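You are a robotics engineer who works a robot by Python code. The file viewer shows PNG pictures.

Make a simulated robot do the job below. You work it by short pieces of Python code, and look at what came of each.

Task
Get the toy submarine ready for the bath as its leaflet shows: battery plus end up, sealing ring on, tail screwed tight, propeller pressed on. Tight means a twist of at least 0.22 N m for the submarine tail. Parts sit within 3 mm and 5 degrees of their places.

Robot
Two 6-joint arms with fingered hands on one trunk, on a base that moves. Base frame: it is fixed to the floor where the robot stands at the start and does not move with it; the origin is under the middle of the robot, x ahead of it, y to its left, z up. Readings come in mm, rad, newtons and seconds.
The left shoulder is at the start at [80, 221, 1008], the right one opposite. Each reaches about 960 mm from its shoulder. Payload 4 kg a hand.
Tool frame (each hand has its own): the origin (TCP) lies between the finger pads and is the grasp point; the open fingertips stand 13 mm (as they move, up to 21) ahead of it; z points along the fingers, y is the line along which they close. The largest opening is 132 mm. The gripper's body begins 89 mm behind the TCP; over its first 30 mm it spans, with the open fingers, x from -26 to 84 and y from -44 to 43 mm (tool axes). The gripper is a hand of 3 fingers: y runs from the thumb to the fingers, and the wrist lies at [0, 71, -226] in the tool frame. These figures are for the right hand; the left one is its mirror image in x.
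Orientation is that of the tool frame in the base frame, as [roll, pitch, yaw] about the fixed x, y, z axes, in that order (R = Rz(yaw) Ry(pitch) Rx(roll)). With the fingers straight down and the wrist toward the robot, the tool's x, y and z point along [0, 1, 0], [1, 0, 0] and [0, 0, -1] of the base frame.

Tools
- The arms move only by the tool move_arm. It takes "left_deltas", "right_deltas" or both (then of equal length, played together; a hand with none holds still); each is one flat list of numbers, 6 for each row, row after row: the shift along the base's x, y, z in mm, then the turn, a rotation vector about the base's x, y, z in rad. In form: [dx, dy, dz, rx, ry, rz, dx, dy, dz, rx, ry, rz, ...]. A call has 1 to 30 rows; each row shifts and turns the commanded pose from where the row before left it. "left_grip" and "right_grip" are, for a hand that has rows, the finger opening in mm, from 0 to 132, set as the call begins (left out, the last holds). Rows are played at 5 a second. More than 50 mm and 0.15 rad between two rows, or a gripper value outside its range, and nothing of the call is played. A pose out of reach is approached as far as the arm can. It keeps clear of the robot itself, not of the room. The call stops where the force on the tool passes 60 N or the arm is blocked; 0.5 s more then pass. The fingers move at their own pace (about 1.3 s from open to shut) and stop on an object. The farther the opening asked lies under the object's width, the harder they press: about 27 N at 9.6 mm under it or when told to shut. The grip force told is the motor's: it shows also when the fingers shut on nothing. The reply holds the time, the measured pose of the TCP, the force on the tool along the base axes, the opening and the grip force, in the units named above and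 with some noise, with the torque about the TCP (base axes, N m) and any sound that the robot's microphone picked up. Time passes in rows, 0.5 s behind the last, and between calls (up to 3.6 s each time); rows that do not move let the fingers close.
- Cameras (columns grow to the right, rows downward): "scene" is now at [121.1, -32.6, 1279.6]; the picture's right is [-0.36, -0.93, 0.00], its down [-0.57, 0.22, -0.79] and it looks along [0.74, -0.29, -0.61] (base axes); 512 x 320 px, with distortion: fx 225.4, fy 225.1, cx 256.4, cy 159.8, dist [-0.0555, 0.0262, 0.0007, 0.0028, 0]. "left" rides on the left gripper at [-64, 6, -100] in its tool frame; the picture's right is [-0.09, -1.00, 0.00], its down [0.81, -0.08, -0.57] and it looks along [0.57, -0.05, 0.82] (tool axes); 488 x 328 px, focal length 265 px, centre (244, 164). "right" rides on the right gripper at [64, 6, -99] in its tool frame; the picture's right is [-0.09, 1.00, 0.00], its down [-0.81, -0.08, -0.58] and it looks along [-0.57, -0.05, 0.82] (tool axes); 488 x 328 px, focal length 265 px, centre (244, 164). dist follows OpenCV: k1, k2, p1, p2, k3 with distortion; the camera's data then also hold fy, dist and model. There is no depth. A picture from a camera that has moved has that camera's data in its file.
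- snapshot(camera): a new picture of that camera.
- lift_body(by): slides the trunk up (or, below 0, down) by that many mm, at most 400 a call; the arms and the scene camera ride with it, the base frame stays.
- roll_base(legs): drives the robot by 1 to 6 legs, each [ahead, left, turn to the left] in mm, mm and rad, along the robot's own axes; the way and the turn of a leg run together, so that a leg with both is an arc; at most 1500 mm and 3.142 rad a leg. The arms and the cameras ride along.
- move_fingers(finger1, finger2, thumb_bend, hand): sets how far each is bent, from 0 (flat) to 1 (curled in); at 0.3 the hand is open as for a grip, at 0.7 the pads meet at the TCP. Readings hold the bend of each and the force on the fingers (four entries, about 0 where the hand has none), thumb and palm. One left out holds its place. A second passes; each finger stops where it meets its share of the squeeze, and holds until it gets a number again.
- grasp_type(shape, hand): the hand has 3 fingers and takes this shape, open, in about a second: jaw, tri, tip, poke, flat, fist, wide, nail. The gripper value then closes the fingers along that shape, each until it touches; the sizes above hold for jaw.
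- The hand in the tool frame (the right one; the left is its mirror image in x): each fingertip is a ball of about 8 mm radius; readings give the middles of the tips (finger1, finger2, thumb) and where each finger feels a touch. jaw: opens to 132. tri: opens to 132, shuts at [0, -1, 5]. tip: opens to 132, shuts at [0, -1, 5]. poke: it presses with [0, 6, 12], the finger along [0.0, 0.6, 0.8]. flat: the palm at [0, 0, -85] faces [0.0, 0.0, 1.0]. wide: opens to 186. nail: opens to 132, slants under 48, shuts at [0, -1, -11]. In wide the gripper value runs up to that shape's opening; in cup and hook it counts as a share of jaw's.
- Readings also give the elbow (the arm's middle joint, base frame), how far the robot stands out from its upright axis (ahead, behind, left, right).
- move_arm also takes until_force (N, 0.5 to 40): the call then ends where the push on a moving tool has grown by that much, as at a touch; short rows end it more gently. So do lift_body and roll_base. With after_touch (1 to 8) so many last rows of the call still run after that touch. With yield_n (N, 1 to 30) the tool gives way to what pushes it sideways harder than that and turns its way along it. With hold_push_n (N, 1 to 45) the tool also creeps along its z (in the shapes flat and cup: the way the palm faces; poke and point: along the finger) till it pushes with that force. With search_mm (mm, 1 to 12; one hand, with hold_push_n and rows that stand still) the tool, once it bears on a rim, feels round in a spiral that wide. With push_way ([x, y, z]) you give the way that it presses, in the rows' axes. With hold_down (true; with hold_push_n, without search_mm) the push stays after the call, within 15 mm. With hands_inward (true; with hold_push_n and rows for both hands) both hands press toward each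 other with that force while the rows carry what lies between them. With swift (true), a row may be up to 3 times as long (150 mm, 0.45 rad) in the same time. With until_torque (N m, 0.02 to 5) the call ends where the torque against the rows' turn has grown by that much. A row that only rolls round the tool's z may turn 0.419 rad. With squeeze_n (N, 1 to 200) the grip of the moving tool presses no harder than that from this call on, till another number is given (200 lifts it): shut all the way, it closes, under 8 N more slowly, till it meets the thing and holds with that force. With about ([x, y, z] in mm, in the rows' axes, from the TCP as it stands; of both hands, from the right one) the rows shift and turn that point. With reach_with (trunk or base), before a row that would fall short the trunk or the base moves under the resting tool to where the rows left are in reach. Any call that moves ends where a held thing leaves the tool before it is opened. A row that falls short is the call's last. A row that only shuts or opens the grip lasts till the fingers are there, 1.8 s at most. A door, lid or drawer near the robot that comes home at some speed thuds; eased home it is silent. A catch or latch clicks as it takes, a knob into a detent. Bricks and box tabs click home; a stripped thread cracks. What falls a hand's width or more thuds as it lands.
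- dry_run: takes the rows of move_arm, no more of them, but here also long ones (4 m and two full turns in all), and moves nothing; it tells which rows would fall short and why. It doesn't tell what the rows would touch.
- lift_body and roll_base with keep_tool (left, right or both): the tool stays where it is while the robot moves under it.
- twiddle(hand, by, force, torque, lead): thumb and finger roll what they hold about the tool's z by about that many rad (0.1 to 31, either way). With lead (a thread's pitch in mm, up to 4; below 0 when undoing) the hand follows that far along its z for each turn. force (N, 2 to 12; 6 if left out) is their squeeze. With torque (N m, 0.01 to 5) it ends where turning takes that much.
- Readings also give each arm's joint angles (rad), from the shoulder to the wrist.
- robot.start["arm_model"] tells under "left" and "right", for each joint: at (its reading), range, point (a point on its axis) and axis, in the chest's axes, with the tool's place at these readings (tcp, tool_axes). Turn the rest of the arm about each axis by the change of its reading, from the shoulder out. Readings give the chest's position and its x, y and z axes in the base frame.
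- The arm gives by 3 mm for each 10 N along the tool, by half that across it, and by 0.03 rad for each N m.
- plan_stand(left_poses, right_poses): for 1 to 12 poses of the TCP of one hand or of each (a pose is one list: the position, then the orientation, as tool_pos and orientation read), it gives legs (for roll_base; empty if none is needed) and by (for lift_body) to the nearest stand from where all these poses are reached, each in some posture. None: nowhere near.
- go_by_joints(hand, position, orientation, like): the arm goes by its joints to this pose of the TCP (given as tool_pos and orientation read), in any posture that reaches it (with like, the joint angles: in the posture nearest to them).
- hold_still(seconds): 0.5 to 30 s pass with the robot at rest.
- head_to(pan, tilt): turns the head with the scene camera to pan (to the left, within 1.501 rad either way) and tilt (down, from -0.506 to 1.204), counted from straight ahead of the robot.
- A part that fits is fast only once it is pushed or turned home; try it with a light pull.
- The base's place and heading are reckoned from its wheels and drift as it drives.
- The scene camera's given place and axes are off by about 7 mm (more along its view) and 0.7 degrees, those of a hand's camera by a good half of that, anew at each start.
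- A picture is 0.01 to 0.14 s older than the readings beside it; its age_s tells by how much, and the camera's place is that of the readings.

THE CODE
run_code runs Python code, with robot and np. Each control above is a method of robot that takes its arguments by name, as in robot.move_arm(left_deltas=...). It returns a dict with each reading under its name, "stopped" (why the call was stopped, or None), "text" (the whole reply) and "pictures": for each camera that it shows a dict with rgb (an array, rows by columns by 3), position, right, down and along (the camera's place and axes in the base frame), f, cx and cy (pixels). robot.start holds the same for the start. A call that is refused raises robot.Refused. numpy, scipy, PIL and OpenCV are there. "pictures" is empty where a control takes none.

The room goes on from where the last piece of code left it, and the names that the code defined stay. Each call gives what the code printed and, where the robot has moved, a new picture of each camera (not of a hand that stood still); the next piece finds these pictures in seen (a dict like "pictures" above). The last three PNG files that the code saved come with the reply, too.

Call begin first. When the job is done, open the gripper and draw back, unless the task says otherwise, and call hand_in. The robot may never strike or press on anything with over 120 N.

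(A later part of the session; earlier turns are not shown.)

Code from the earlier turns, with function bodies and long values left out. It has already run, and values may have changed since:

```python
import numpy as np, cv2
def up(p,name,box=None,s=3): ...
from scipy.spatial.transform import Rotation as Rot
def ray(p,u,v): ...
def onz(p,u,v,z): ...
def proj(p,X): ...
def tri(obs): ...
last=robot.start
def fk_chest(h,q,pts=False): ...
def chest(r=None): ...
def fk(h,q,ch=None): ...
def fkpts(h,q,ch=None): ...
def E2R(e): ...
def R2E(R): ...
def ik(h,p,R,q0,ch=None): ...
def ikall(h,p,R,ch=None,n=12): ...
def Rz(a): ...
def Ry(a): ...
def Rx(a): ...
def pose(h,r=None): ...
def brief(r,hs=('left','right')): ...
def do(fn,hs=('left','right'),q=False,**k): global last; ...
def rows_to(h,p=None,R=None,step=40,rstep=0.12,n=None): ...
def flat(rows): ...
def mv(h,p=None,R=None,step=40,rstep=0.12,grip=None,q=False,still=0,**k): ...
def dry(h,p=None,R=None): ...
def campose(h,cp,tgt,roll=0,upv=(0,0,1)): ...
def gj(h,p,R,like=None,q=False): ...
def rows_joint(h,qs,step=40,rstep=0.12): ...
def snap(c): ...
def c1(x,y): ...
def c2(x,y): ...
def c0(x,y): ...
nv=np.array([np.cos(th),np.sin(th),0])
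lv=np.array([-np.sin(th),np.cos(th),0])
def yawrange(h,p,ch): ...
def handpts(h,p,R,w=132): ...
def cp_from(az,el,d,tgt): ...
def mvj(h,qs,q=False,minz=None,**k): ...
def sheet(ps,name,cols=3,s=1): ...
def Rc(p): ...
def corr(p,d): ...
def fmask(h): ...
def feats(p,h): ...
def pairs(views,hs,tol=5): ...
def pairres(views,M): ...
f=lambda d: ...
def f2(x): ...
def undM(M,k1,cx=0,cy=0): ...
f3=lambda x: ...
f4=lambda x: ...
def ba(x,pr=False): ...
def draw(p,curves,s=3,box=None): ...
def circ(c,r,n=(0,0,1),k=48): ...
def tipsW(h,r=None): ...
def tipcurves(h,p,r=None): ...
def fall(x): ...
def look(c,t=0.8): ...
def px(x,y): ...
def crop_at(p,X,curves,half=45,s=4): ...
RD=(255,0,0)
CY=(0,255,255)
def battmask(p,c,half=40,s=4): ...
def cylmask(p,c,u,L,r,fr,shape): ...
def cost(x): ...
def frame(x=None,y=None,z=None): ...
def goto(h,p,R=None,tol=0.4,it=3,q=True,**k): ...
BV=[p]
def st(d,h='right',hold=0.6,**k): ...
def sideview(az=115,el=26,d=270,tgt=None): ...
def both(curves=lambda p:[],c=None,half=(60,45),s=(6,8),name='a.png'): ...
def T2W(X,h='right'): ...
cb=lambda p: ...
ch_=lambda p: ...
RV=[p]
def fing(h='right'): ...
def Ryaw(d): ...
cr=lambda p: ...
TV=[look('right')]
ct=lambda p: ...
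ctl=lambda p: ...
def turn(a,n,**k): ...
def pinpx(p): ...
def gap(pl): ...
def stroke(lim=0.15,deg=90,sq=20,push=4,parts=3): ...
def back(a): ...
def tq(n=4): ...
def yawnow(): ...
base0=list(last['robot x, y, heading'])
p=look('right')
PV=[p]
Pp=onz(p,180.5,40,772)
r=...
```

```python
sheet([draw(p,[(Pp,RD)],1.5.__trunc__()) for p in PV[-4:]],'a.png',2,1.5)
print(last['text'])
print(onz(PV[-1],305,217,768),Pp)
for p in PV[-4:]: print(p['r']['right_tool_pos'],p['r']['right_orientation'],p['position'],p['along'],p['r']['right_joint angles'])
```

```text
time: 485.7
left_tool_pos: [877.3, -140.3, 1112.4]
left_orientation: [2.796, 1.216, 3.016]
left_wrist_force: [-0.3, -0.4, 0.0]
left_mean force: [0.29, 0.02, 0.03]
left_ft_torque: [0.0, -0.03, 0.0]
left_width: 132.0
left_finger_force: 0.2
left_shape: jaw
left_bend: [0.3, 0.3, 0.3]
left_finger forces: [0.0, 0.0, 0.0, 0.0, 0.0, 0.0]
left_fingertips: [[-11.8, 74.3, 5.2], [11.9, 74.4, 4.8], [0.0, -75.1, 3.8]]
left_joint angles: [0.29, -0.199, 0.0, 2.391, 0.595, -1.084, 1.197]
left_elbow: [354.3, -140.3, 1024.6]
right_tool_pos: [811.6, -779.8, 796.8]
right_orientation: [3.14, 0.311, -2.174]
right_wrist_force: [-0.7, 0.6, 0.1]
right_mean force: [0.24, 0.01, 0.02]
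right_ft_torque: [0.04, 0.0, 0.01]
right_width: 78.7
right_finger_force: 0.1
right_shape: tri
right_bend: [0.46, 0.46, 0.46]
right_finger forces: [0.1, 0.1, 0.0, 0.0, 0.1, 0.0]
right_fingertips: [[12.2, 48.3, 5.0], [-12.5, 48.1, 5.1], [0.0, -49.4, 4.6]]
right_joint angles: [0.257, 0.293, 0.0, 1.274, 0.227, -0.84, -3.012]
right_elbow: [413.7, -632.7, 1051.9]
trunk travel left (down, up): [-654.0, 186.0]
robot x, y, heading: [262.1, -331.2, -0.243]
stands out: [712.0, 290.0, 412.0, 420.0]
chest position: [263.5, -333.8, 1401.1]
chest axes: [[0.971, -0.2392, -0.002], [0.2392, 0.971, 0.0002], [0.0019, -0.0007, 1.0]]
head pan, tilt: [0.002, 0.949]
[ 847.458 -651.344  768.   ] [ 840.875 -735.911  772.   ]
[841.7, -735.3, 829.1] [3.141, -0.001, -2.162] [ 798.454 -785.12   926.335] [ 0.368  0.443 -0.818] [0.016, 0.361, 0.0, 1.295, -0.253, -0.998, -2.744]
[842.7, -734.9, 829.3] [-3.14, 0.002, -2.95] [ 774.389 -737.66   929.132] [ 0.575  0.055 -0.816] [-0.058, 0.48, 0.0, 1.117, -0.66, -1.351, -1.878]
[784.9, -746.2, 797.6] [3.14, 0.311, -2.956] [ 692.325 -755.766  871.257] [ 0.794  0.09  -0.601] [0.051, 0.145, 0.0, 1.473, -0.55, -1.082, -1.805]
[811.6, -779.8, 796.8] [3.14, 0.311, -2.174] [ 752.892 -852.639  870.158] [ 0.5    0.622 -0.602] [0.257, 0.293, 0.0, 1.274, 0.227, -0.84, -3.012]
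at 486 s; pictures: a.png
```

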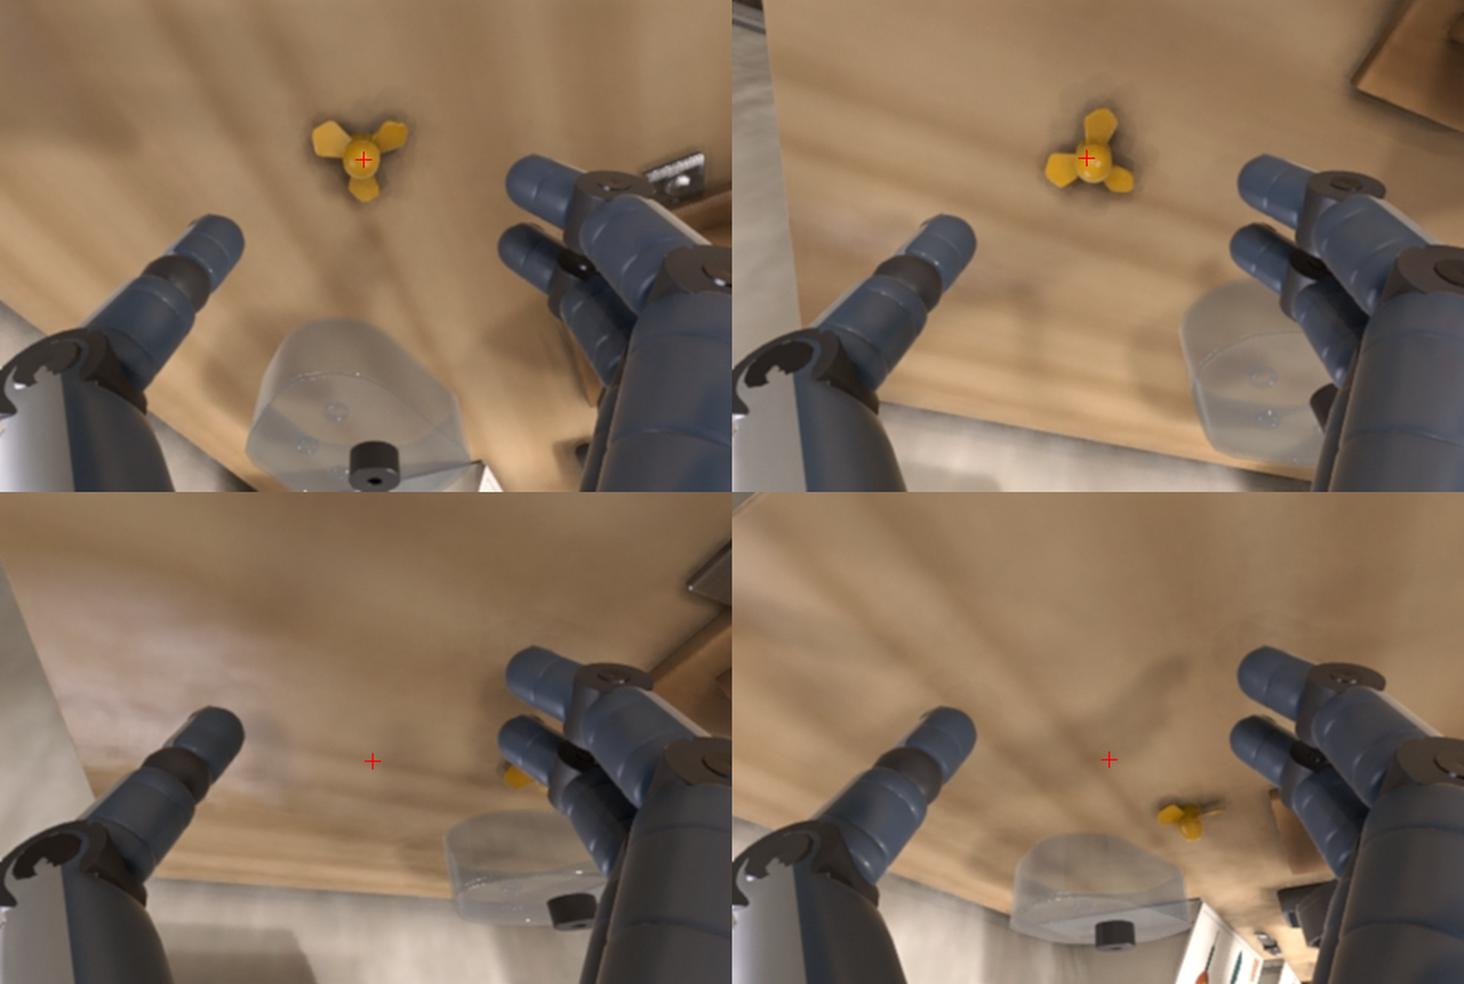

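```python
side=PV[-1];up(side,'b.png',(265,185,345,250),12)
Pp_old=Pp.copy();Pp=onz(side,305,217,770)
r=mv('right',[811,-775,900],None,step=25,q=True)
r=mv('right',[Pp[0],Pp[1]-10,950],Ryaw(150),step=25,q=True)
p=look('right');PV2=[p]
up(draw(p,[(Pp,RD),(Pp_old,CY)]),'a.png',None,1)
```

```text
at 490 s; pictures: scene, right, b.png, a.png
```

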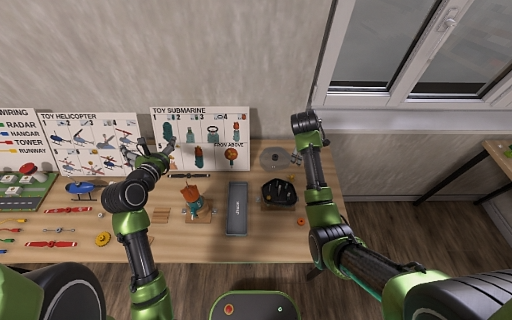

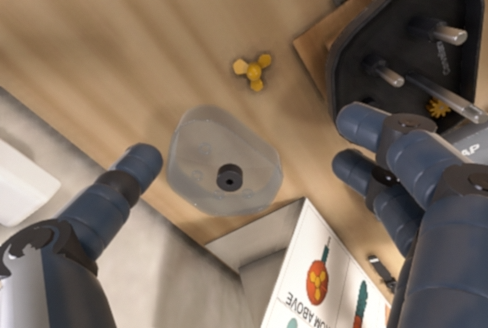

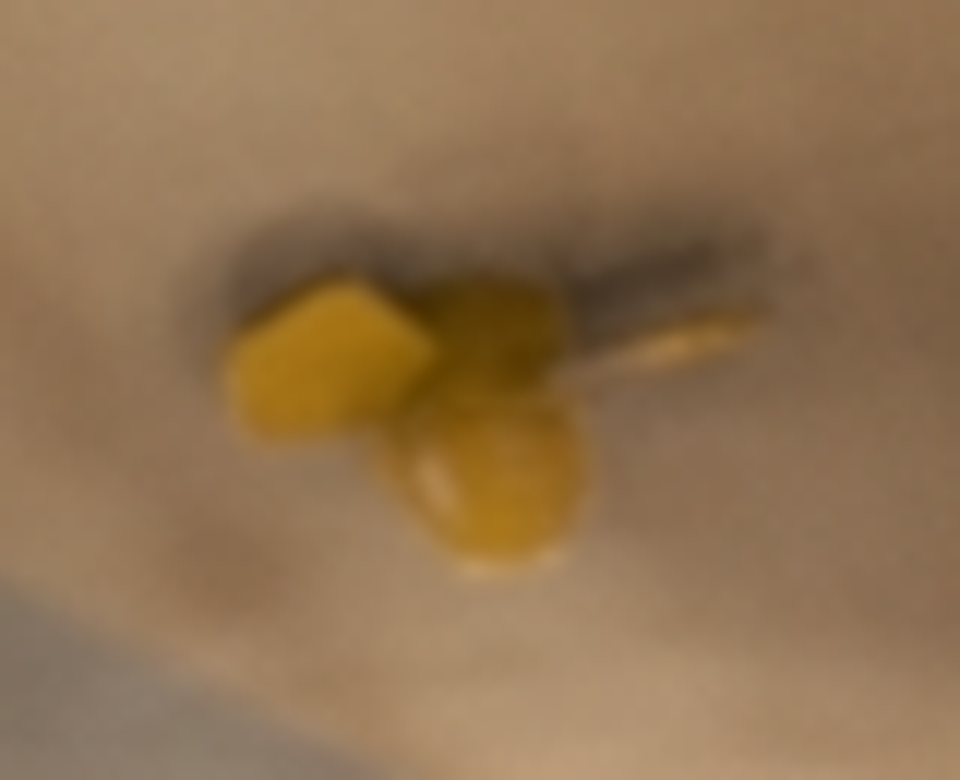

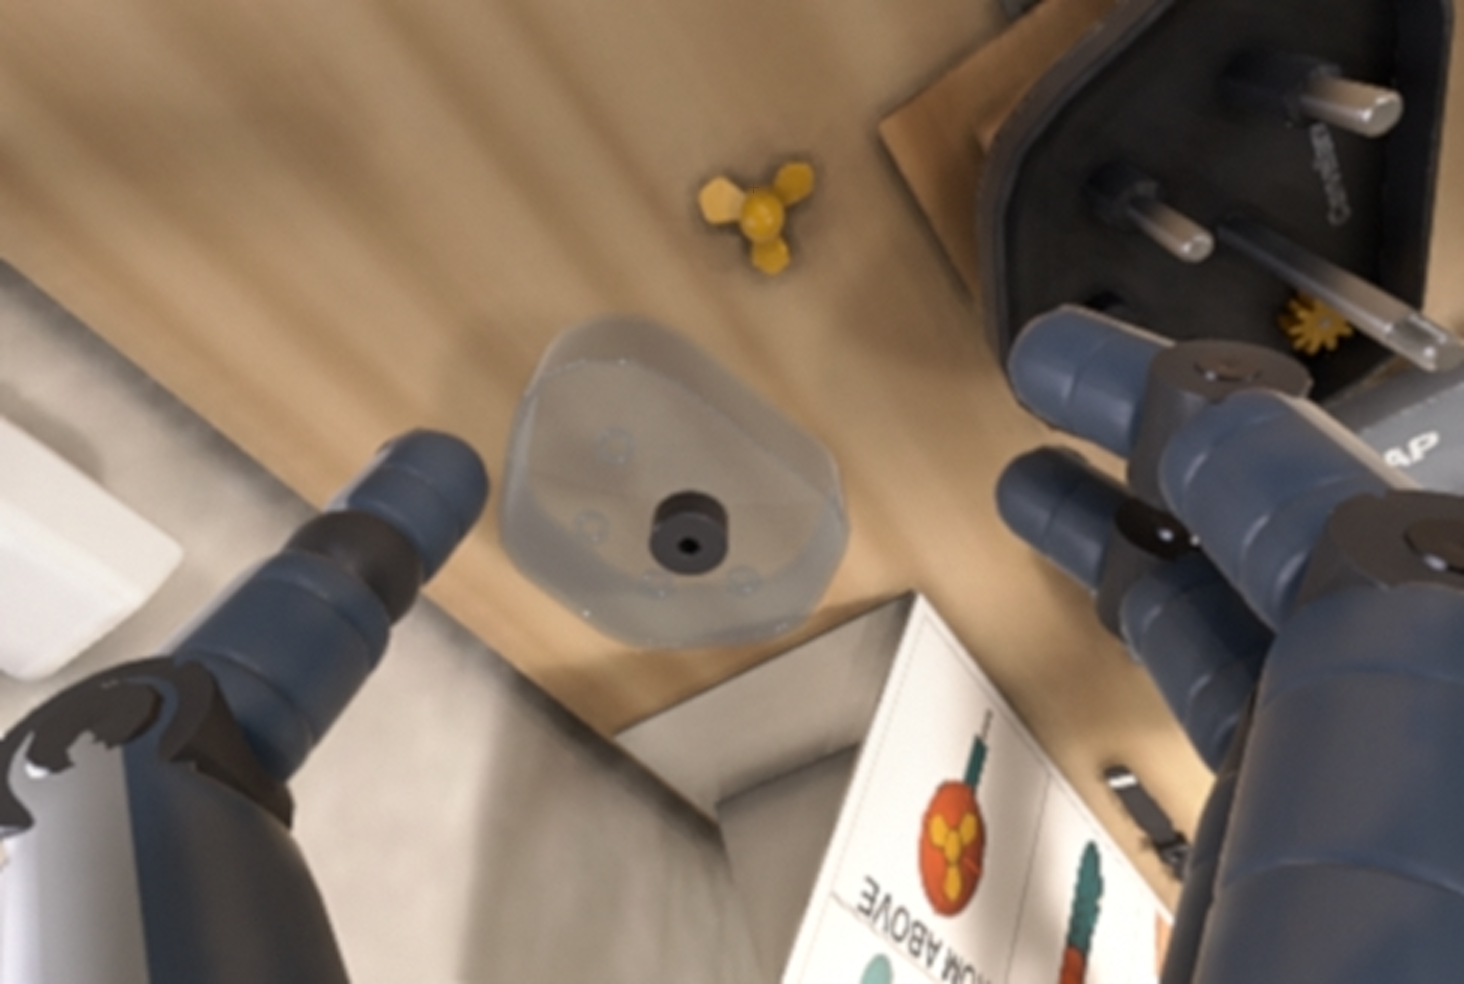

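```python
def nl(X): return np.round([X@nv,X@lv,X[2]],1)
p=PV2[0];u3=lambda x,y:((x+.5)/3,(y+.5)/3)
c=onz(p,*u3(763,214),774);print('hub',c,nl(c))
c7=np.array([c[0],c[1],767])
for b in [(812,168),(700,194),(772,274)]:
    X=onz(p,*u3(*b),767)-c7;print('blade az',np.degrees(np.arctan2(X@lv,X@nv)).round(),np.linalg.norm(X).round(1))
for b in [(880,125),(970,300)]: print('plate',nl(onz(p,*u3(*b),764)))
for b in [(985,180),(990,300),(1100,50)]: print('box',nl(onz(p,*u3(*b),810)),nl(onz(p,*u3(*b),835)))
for b in [(620,315),(720,370),(830,455)]: print('cover',nl(onz(p,*u3(*b),760)))
print('shaft',tri([(PV[0],302,135),(p,*u3(1195,245))]))
up(PV[0],'a.png',(230,30,420,220),5)
```

```text
hub [ 849.228 -647.559  774.   ] [ 980.9 -422.2  774. ]
blade az -177.0 21.0
blade az -48.0 22.0
blade az 64.0 23.8
plate [ 934.8 -421.3  764. ]
plate [ 937.1 -348.9  764. ]
box [ 918.6 -402.6  810. ] [ 921. -412.  835.]
box [ 932.8 -368.6  810. ] [ 933.7 -381.6  835. ]
box [ 880.  -415.4  810. ] [ 886.5 -423.4  835. ]
cover [1049.1 -418.8  760. ]
cover [1031.5 -377.7  760. ]
cover [1016.6 -317.7  760. ]
shaft (array([ 770.756, -585.517,  860.189]), [array([0.4, 1.2]), array([-1.1, -1.8])])
at 490 s; pictures: a.png
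```

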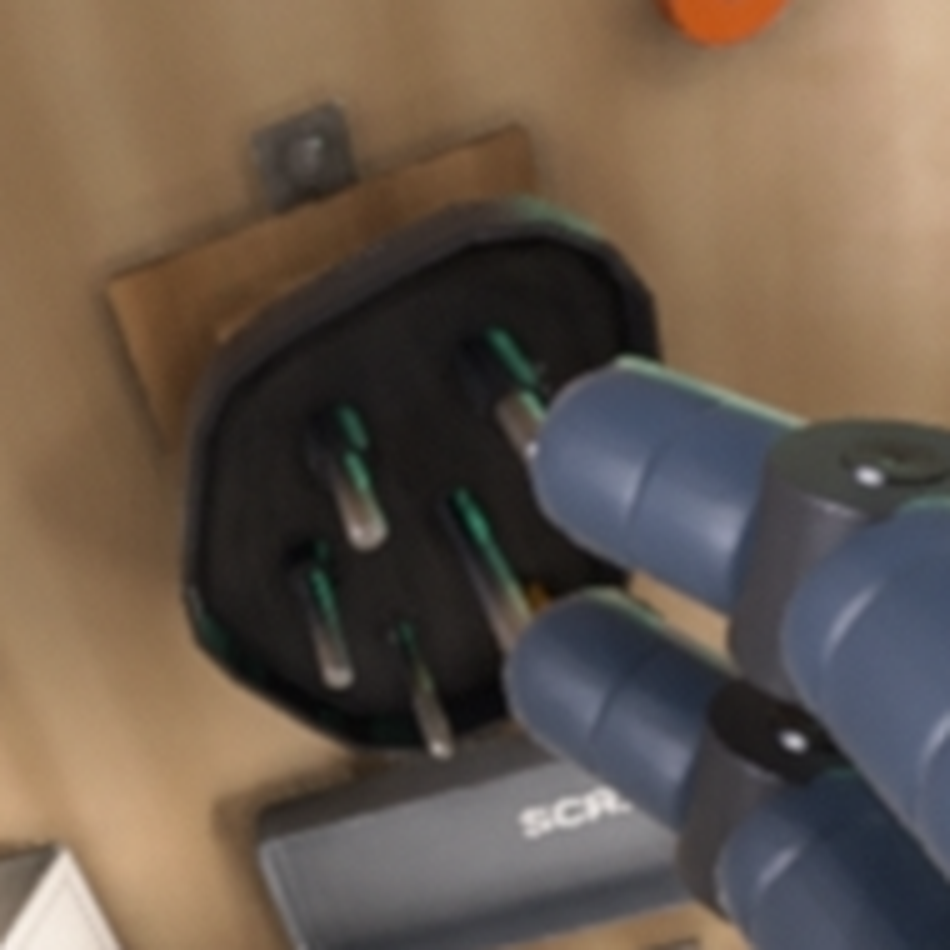

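```python
Pp=c.copy()
for name,b,t in [('s1',(1125,190),(1195,245)),('s2',(1255,80),(1380,110)),('tall',(1225,232),(1440,350)),('s3',(1100,305),(1100,305))]:
    Bs=onz(p,*u3(*b),812);d=ray(p,*u3(*t));o=p['position'];s_=((Bs-o)[:2]@d[:2])/(d[:2]@d[:2]);print(name,nl(Bs-Pp)[:2],(o+d*s_)[2].round())
for uv in [(297,166),(318.5,179)]: print(nl(onz(PV[0],*uv,860)-Pp))
cpos,CA=chest()
for dz in (-60,-30,0,30):
  for dn in (0,20):
    ch=(cpos+[0,0,dz]+nv*dn,CA)
    print(dz,dn,[(yaw,[round(ik('right',np.array([Pp[0],Pp[1],z]),Ryaw(yaw),[0,.6,0,.9,-.6,-1.8,-1.2],ch)[1]) for z in (779,830,900)]) for yaw in (66,72,78,84)])
print(ik('right',np.array([Pp[0],Pp[1],779]),Ryaw(78),[0,.6,0,.9,-.6,-1.8,-1.2]))
```

```text
s1 [-93.5  44.5] 857.0
s2 [-131.2   36.7] 861.0
tall [-113.3   73.1] 897.0
s3 [-75.2  73.8] 812.0
[-75.3  79.7  86. ]
[-95.8 109.1  86. ]
-60 0 [(66, [0, 0, 42]), (72, [0, 0, 29]), (78, [0, 0, 15]), (84, [0, 0, 0])]
-60 20 [(66, [0, 11, 55]), (72, [0, 0, 41]), (78, [0, 0, 26]), (84, [0, 0, 10])]
-30 0 [(66, [0, 0, 24]), (72, [0, 0, 12]), (78, [0, 0, 0]), (84, [0, 0, 0])]
-30 20 [(66, [0, 0, 37]), (72, [0, 0, 23]), (78, [0, 0, 9]), (84, [0, 0, 0])]
0 0 [(66, [5, 0, 5]), (72, [0, 0, 0]), (78, [0, 0, 0]), (84, [0, 0, 0])]
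0 20 [(66, [0, 0, 18]), (72, [0, 0, 5]), (78, [0, 0, 0]), (84, [0, 0, 0])]
30 0 [(66, [18, 0, 0]), (72, [14, 0, 0]), (78, [10, 0, 0]), (84, [5, 0, 0])]
30 20 [(66, [5, 0, 0]), (72, [1, 0, 0]), (78, [0, 0, 0]), (84, [0, 0, 0])]
(array([-0.209,  0.767,  0.   ,  0.45 , -0.627, -1.554, -1.028]), np.float64(7.344875305722097e-12))
at 490 s; pictures: none, as the robot has not moved
```

```python
r=mv('right',[Pp[0],Pp[1],915],Ryaw(85),step=20,q=True,grip=30)
r=mv('right',[Pp[0],Pp[1],870],Ryaw(80),step=10,q=True,until_force=3)
r=do('lift_body',by=-20,until_force=3,q=True)
r=mv('right',[Pp[0],Pp[1],830],Ryaw(70),step=8,rstep=0.05,until_force=3,still=1)
p=look('right');PV2.append(p)
up(draw(p,[(Pp,RD)]+tipcurves('right',p)),'a.png',None,1)
```

```text
t 497.8 stopped: None
  right p [849.0, -649.2, 829.3] o [-3.138, 0.002, 2.549] F [-0.1, 0.1, -0.2] T [-0.03, -0.02, 0.01] w 30.1 g 0.0 q [-0.201, 0.667, 0.0, 0.859, -0.614, -1.876, -1.1]
at 499 s; pictures: scene, right, left, a.png
```

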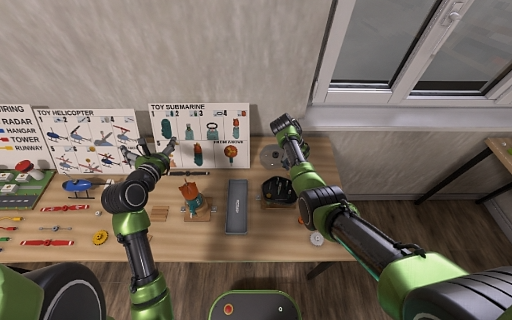

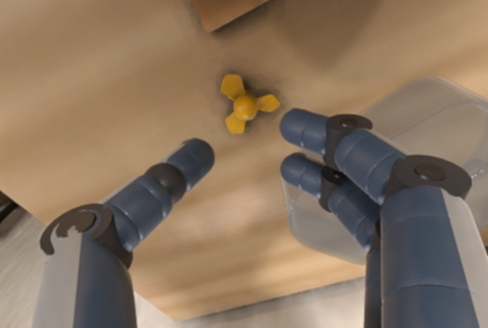

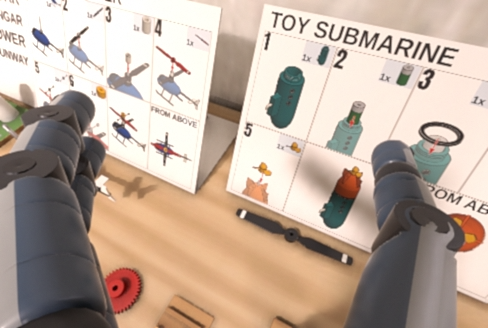

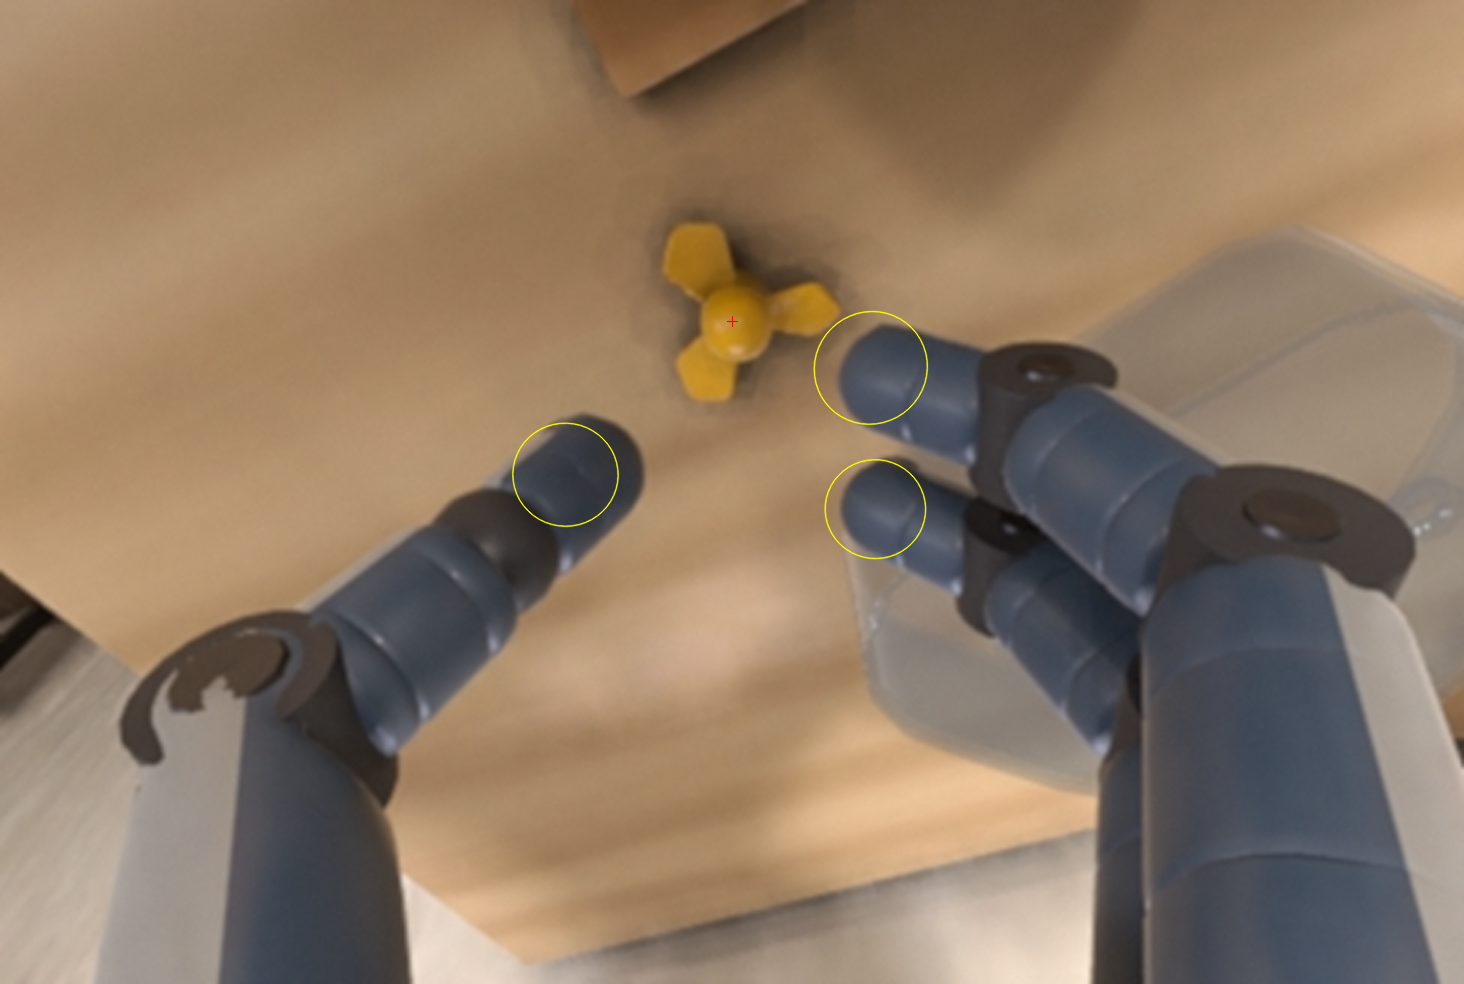

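```python
allp=RV+BV+TV+PV+PV2
pos_=np.array([pose('right',P['r'])[1].T@(P['position']-pose('right',P['r'])[0]) for P in allp]);print(pos_.mean(0),pos_.std(0))
Rm=Rot.from_matrix([pose('right',P['r'])[1].T@Rc(P) for P in allp]).mean().as_matrix()
TC=dict(position=pos_.mean(0),right=Rm[:,0],down=Rm[:,1],along=Rm[:,2],f=264.8,cx=244,cy=164)
print(last['right_fingertips'])
tipuv=np.array([u3(893,378),u3(892,505),u3(592,466)]);tp=np.array([[12,23,5.2],[-12,23,5.2],[0,-24,4.]])
print(proj(TC,tp)-tipuv)
e=(proj(TC,tp)-tipuv).mean(0)*120/265;TC['position']=TC['position']+TC['right']*e[0]+TC['down']*e[1];print(TC['position'],proj(TC,tp)-tipuv)
def tc(p): o=dict(TC);o['rgb']=p['rgb'];return o
hub=onz(TC,*u3(737,323),830-774);print('hub in tool',hub)
R_=Ryaw(70);d=R_@(np.array([hub[0],hub[1]-2.0,0]))+[0,0,-30]
r=do('move_arm',('right',),right_deltas=flat([np.r_[d/8,0,0,0]]*8+[[0]*6]),until_force=3)
p=look('right');PV2.append(p)
zt=last['right_tool_pos'][2]
up(draw(tc(p),[(circ([0,2,zt-773],7.7),RD),(circ([0,2,zt-767],23),CY)],5,(120,50,380,250)),'a.png',None,1)
```

```text
[ 65.581   7.298 -97.885] [1.113 1.011 1.222]
[[13.1, 22.8, 4.8], [-12.2, 23.6, 4.8], [0.0, -24.3, 3.7]]
[[-4.977 -2.009]
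 [-5.025  0.37 ]
 [-6.5    2.067]]
[ 65.773   4.814 -97.926] [[ 0.806 -2.159]
 [ 0.135  0.236]
 [-1.123  1.928]]
hub in tool [-0.153 -0.782 56.   ]
t 500.7 stopped: None
  right p [848.8, -651.3, 799.6] o [-3.138, 0.002, 2.549] F [-0.6, 0.4, 0.1] T [0.01, 0.03, -0.02] w 30.1 g 0.1 q [-0.197, 0.693, 0.0, 0.719, -0.599, -1.78, -1.035]
at 502 s; pictures: scene, right, a.png
```

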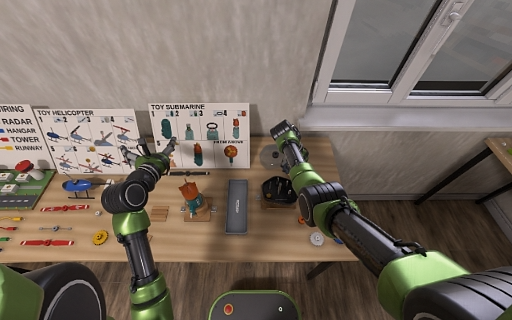

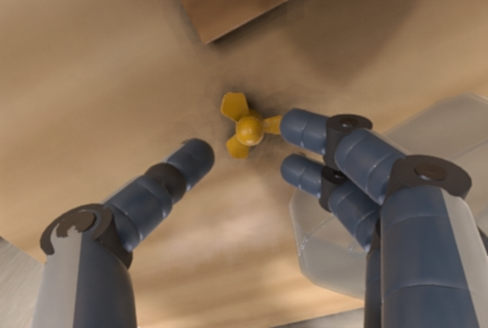

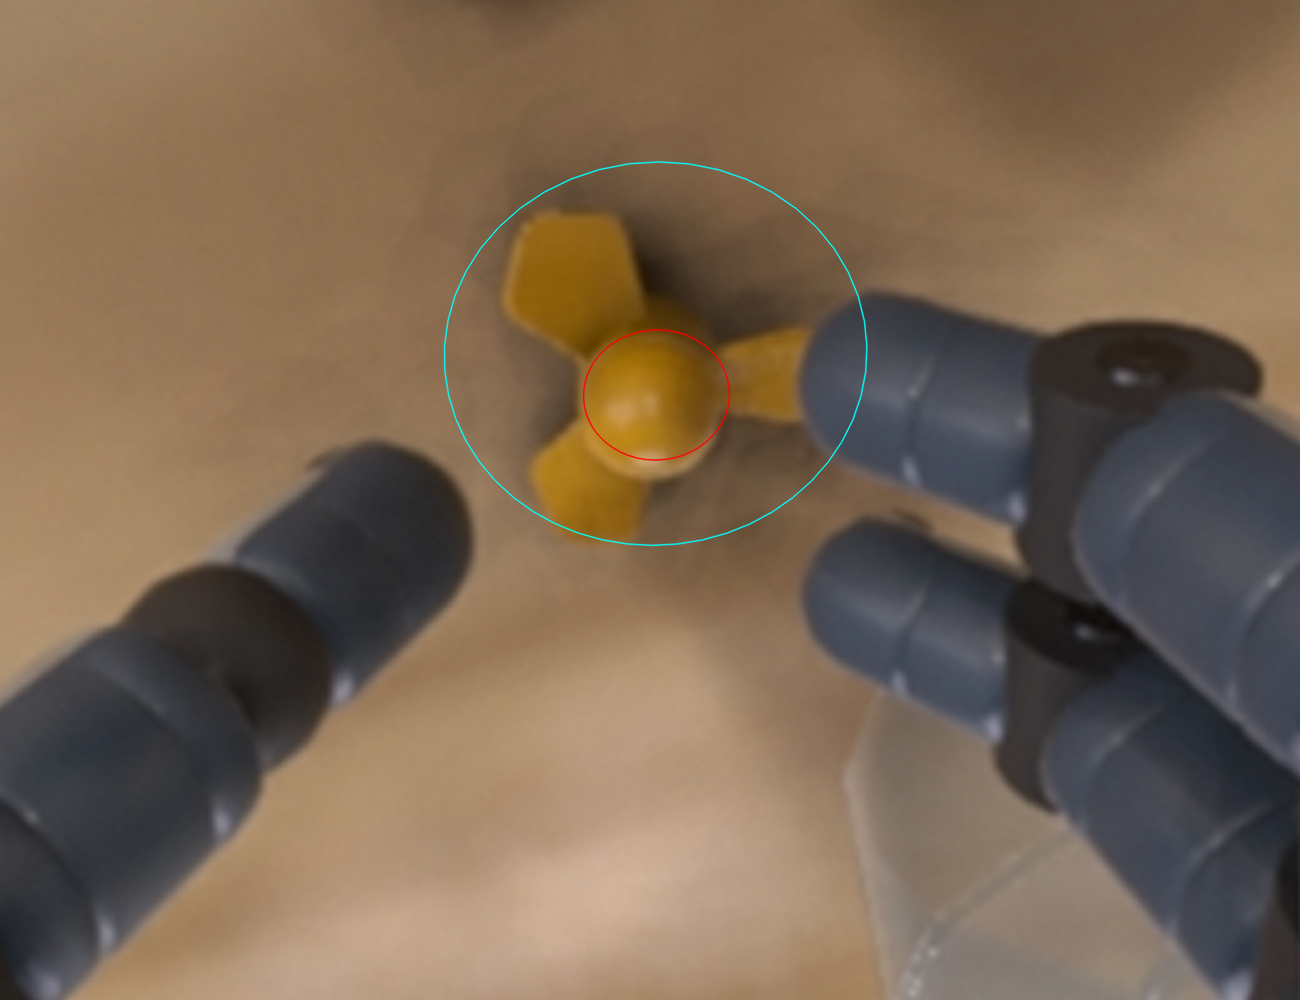

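```python
A=dict(TC);A['position']=TC['position']-np.array([0,-2.8,30])*np.array([1,1,1]);A['position']=TC['position']+np.array([0.15,2.8,-30])
u5=lambda x,y:(120+(x+.5)/5,50+(y+.5)/5)
for n_,a_,b_ in [('tipA',(672,226),(530,216)),('cornerA',(717,224),(617,217)),('cornerA2',(663,270),(504,298)),('cornerB',(677,365),(531,468)),('dome',(737,324),(656,404))]:
    X,e=tri([(A,*u3(*a_)),(TC,*u5(*b_))]);print(n_,X,'z=',799.6-X[2],e)
d=R_@np.array([-0.7,0,0])+[0,0,-19.5]
r=do('move_arm',('right',),right_deltas=flat([np.r_[d/12,0,0,0]]*12+[[0]*6]),until_force=1.5)
p=look('right');PV2.append(p);fing()
zt=last['right_tool_pos'][2]
up(draw(tc(p),[(circ([0,2,zt-773],7.7),RD),(circ([0,2,zt-767],23),CY)],5,(120,50,380,250)),'a.png',None,1)
```

```text
tipA [20.519 -8.649 27.476] z= 772.1243263860482 [array([ 0.1, -0. ]), array([-0.1,  0. ])]
cornerA [21.717  0.183 21.756] z= 777.8444132911701 [array([-0.2,  0.1]), array([ 0.3, -0.1])]
cornerA2 [ 11.481 -12.293  29.271] z= 770.3292639805297 [array([-0.6, -0. ]), array([0.7, 0. ])]
cornerB [-13.972 -13.482  37.944] z= 761.6564444045619 [array([-0.5,  0. ]), array([ 0.6, -0. ])]
dome [ 0.688  2.039 23.868] z= 775.7319098392773 [array([-0.1,  0. ]), array([ 0.1, -0. ])]
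t 504.6 stopped: None
  right p [847.7, -649.7, 780.3] o [-3.138, 0.001, 2.548] F [-0.4, 0.5, -0.3] T [0.03, 0.01, 0.01] w 30.1 g 0.2 q [-0.197, 0.724, 0.0, 0.604, -0.59, -1.71, -0.988]
  w 30.1 [[13.1, 22.8, 4.8], [-12.2, 23.6, 4.8], [0.0, -24.3, 3.7]] [0.0, 0.0, 0.0, 0.0, 0.0, 0.1] None [0.32, 0.02, -0.2]
at 505 s; pictures: scene, right, a.png
```

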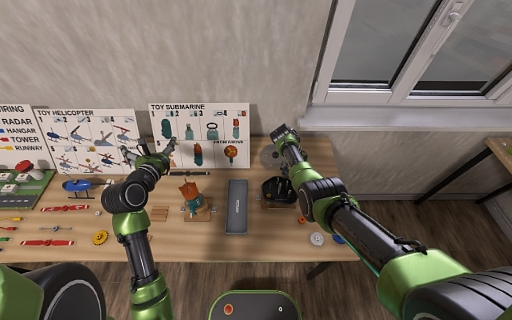

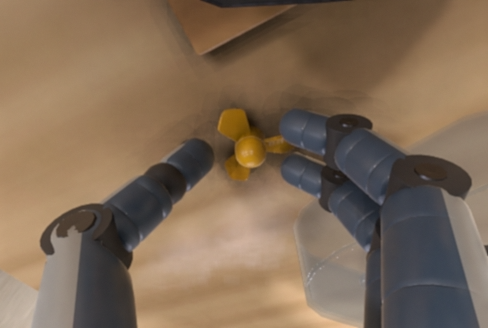

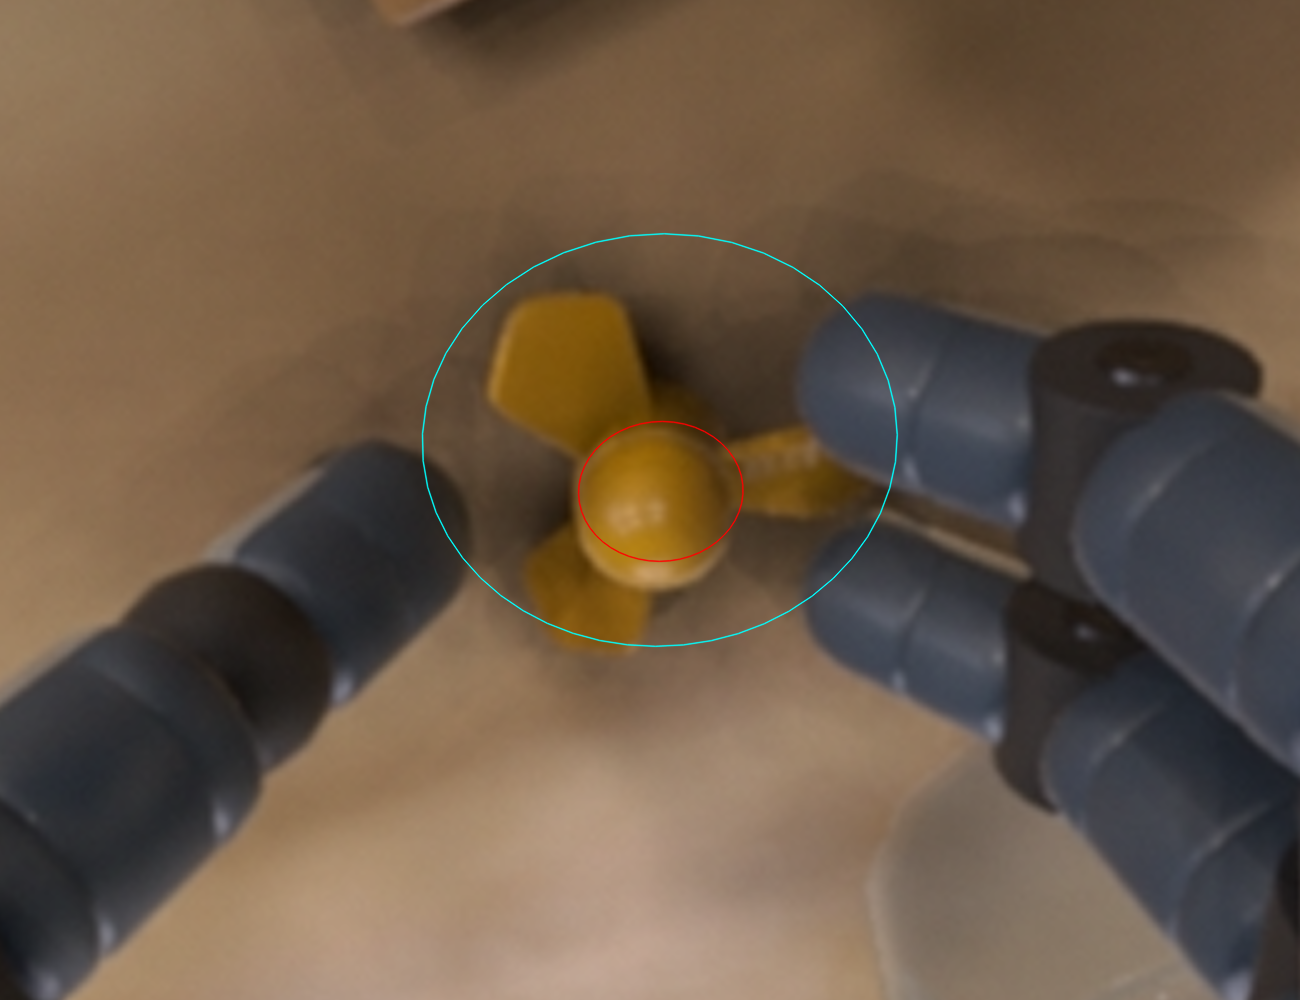

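```python
r=do('move_arm',('right',),True,right_deltas=flat([np.r_[R_@[-0.3,0,0.75],0,0,0]]*2),until_force=1.5)
r=do('move_arm',('right',),right_deltas=[0]*6*3,right_grip=18,squeeze_n=4)
p1=look('right');fing()
r=do('move_arm',('right',),right_deltas=[0]*6*6,right_grip=0,squeeze_n=4)
p=look('right');fing()
sheet([draw(tc(x),[],5,(180,90,330,210)) for x in (p1,p)],'a.png',2)
```

```text
t 507.4 stopped: None
  right p [847.4, -650.1, 779.5] o [-3.138, 0.001, 2.548] F [-0.2, -0.1, 0.3] T [0.02, 0.0, -0.02] w 18.7 g 0.1 q [-0.195, 0.73, 0.0, 0.59, -0.59, -1.703, -0.984]
  w 18.3 [[11.8, 17.5, 4.7], [-12.7, 16.1, 5.7], [-0.6, -17.9, 3.4]] [0.1, 0.0, 0.0, 0.0, 0.0, 0.1] None [0.04, 0.04, 0.14]
t 510.0 stopped: None
  right p [847.4, -650.1, 779.5] o [-3.138, 0.002, 2.549] F [-0.1, 0.8, 1.3] T [0.03, 0.05, -0.03] w 5.3 g 4.1 q [-0.195, 0.73, 0.0, 0.592, -0.59, -1.703, -0.984]
  w 5.3 [[12.7, 10.3, 5.1], [-11.9, 9.2, 5.2], [0.1, -11.6, 3.7]] [2.2, 1.4, 0.1, 0.0, 3.8, 0.1] [[6.7, 6.5, 6.1], [-5.8, 6.3, 5.7], [0.6, -4.9, 4.7]] [-0.04, 0.04, 0.16]
at 511 s; pictures: scene, right, a.png
```

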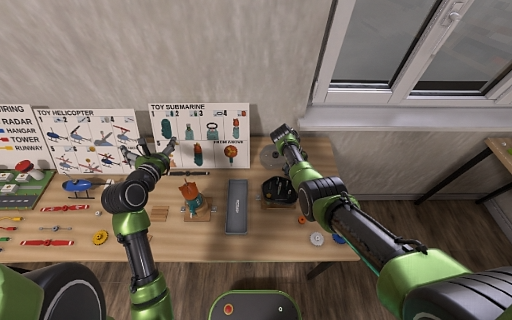

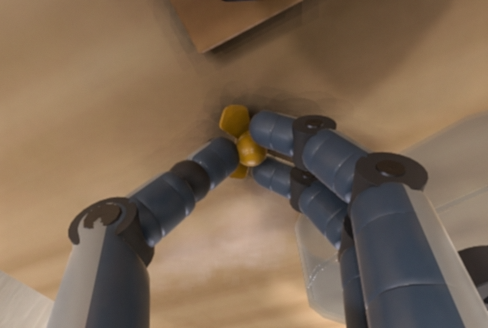

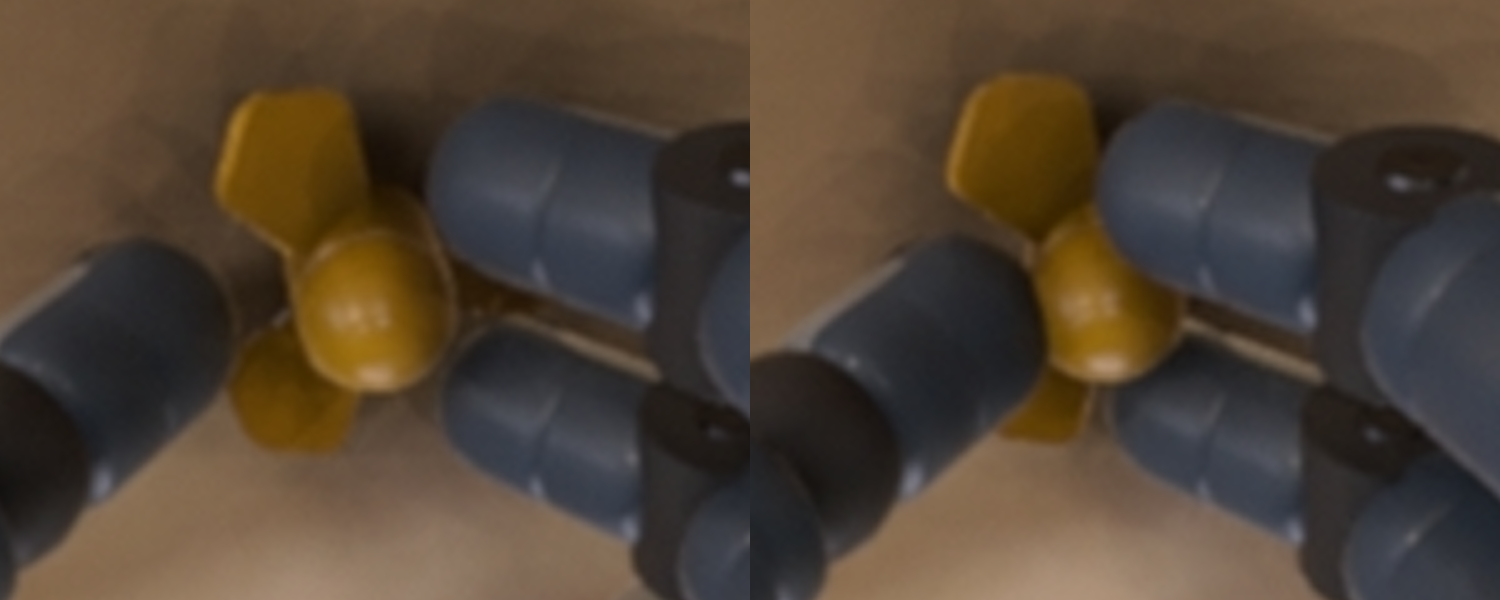

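```python
PG=p
r=do('move_arm',('right',),True,right_deltas=[0]*6*4,right_grip=0,squeeze_n=8)
p1=look('right');fing()
r=do('move_arm',('right',),right_deltas=[0,0,5,0,0,0]*5)
p=look('right');fing()
sheet([draw(tc(x),[],5,(180,90,330,210)) for x in (p1,p)],'a.png',2)
```

```text
w 4.9 [[12.7, 10.3, 5.1], [-12.2, 6.9, 4.2], [0.1, -10.6, 2.6]] [4.2, 2.2, 0.1, 0.1, 6.7, 0.0] [[7.3, 7.2, 5.9], [-7.0, 5.1, 6.1], [1.2, -4.4, 4.2]] [-0.26, -0.09, 0.2]
t 514.1 stopped: None
  right p [846.3, -649.9, 804.6] o [-3.138, 0.001, 2.548] F [-0.7, -0.1, 0.4] T [0.02, 0.0, -0.02] w 3.8 g 8.1 q [-0.197, 0.684, 0.0, 0.749, -0.602, -1.798, -1.047]
  w 3.8 [[12.0, 10.1, 6.4], [-11.9, 8.0, 5.0], [0.1, -10.6, 2.6]] [4.5, 2.3, 0.0, 0.0, 6.8, 0.0] [[7.2, 7.7, 6.5], [-7.5, 5.6, 4.7], [1.3, -3.6, 4.2]] [0.04, -0.16, 0.14]
at 515 s; pictures: scene, right, a.png
```

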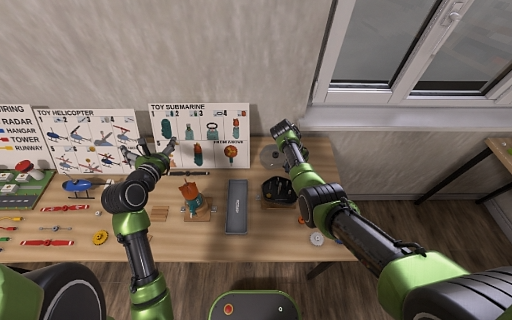

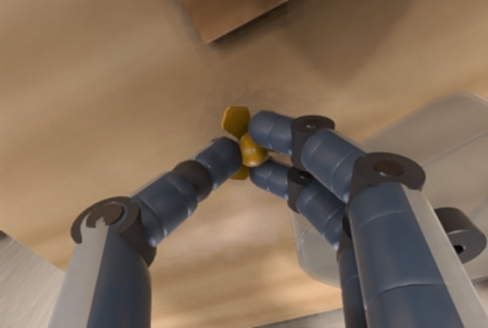

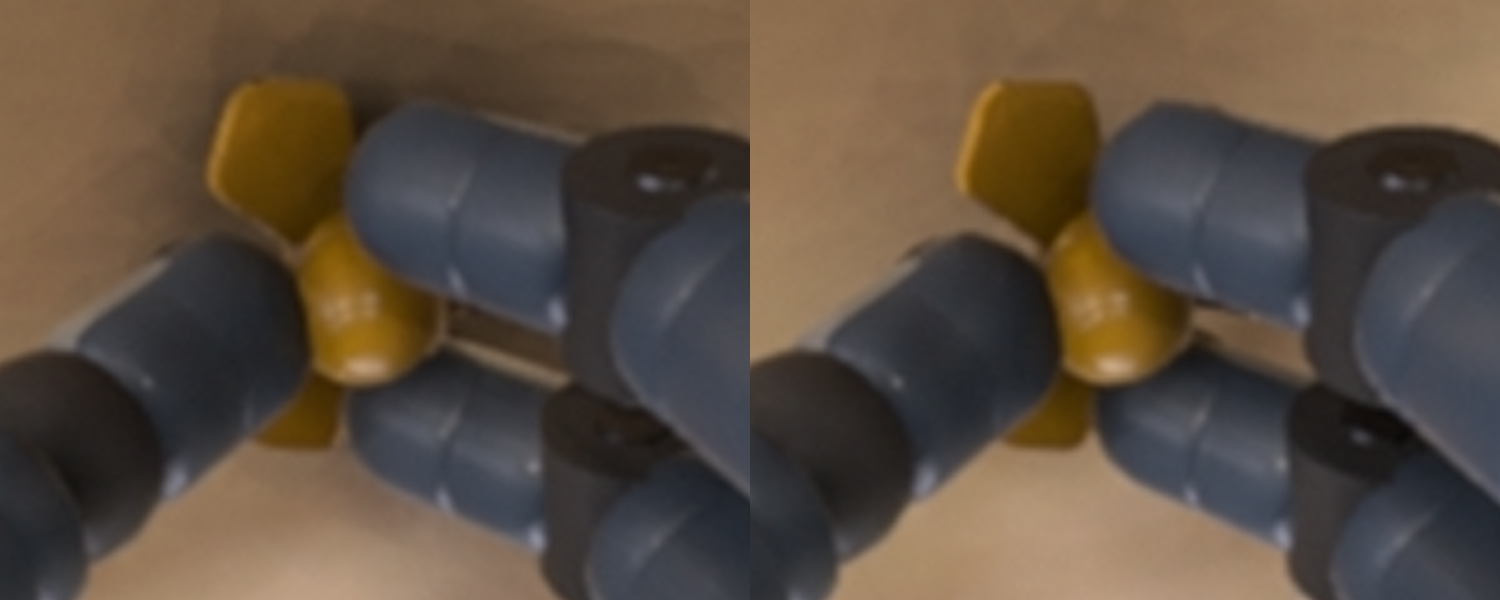

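```python
r=mv('right',[847,-650,870],Ryaw(80),step=12,rstep=0.05,q=True,until_force=4)
r=do('lift_body',by=50,q=True)
r=mv('right',[820,-660,1010],Ryaw(130),step=15,rstep=0.08);fing()
r=do('lift_body',by=40,q=True)
print(r['chest position'],r['right_tool_pos'],r['left_tool_pos'])
r=do('roll_base',legs=[[-110,0,0],[0,350,0]]);print(r['robot x, y, heading'],base0);fing()
```

```text
t 522.2 stopped: None
  right p [819.7, -660.8, 1009.8] o [-3.142, 0.002, -2.685] F [0.2, -0.2, 0.4] T [0.0, 0.0, -0.02] w 3.8 g 6.4 q [-0.176, 0.41, 0.0, 1.67, -0.593, -1.665, -2.279]
  w 3.8 [[12.0, 10.1, 6.4], [-11.9, 8.0, 5.0], [-0.2, -11.2, 4.0]] [3.6, 2.1, 0.0, 0.0, 4.9, 0.1] [[5.6, 7.0, 6.3], [-7.3, 4.0, 6.4], [0.6, -4.6, 4.5]] None
[262.7, -331.7, 1468.5] [820.3, -660.3, 1048.4] [877.4, -140.1, 1180.7]
t 527.1 stopped: None
  left p [854.5, 237.4, 1182.1] o [2.804, 1.218, 3.028] F [-1.0, -0.1, -0.2] T [0.0, 0.0, 0.0] w 132.0 g 0.1 q [0.29, -0.199, 0.0, 2.396, 0.592, -1.087, 1.201]
  right p [801.5, -281.4, 1050.7] o [3.14, -0.002, -2.677] F [0.1, 0.2, 0.4] T [0.01, 0.03, -0.02] w 3.8 g 5.3 q [-0.176, 0.412, 0.0, 1.677, -0.593, -1.669, -2.281]
[238.4, 46.5, -0.236] [242.2, 29.3, -0.245]
  w 3.8 [[12.0, 10.1, 6.4], [-11.9, 8.0, 5.0], [-0.2, -11.2, 4.0]] [3.6, 2.2, 0.0, 0.1, 4.7, 0.0] [[5.9, 6.6, 5.9], [-7.2, 4.6, 6.0], [0.8, -4.4, 5.3]] None
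at 527 s; pictures: scene, right, left
```

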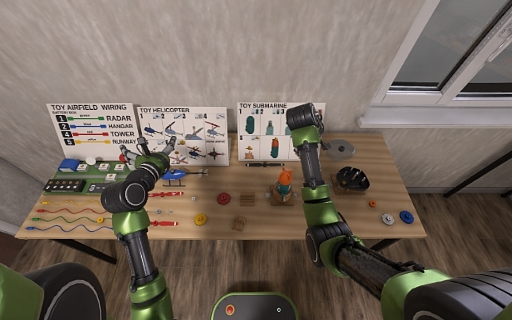

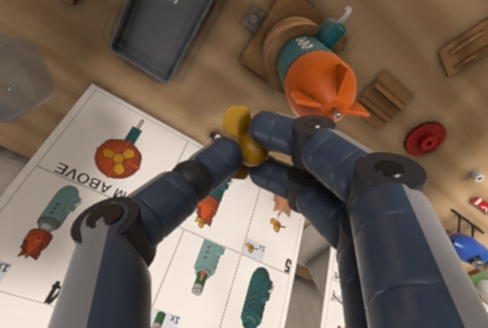

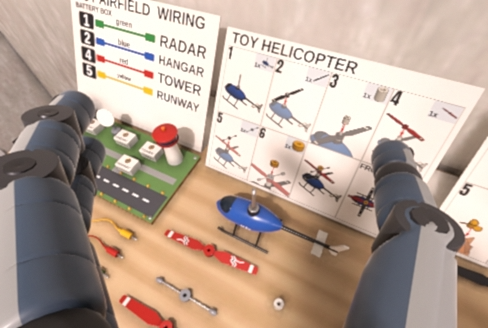

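```python
pq=p;p=look('right');fing()
sheet([draw(tc(x),[],5,(180,90,330,210)) for x in (pq,p)],'a.png',2)
up(p,'b.png',(270,40,390,140),8)
print(onz(p,337,115,975))
```

```text
w 3.8 [[12.0, 10.1, 6.4], [-11.9, 8.0, 5.0], [-0.2, -11.2, 4.0]] [3.8, 2.2, 0.0, 0.0, 4.7, 0.0] [[5.7, 6.9, 6.4], [-7.1, 5.1, 6.3], [0.4, -4.0, 5.3]] [-0.11, -0.12, -0.43]
[ 789.486 -217.467  975.   ]
at 528 s; pictures: scene, a.png, b.png
```

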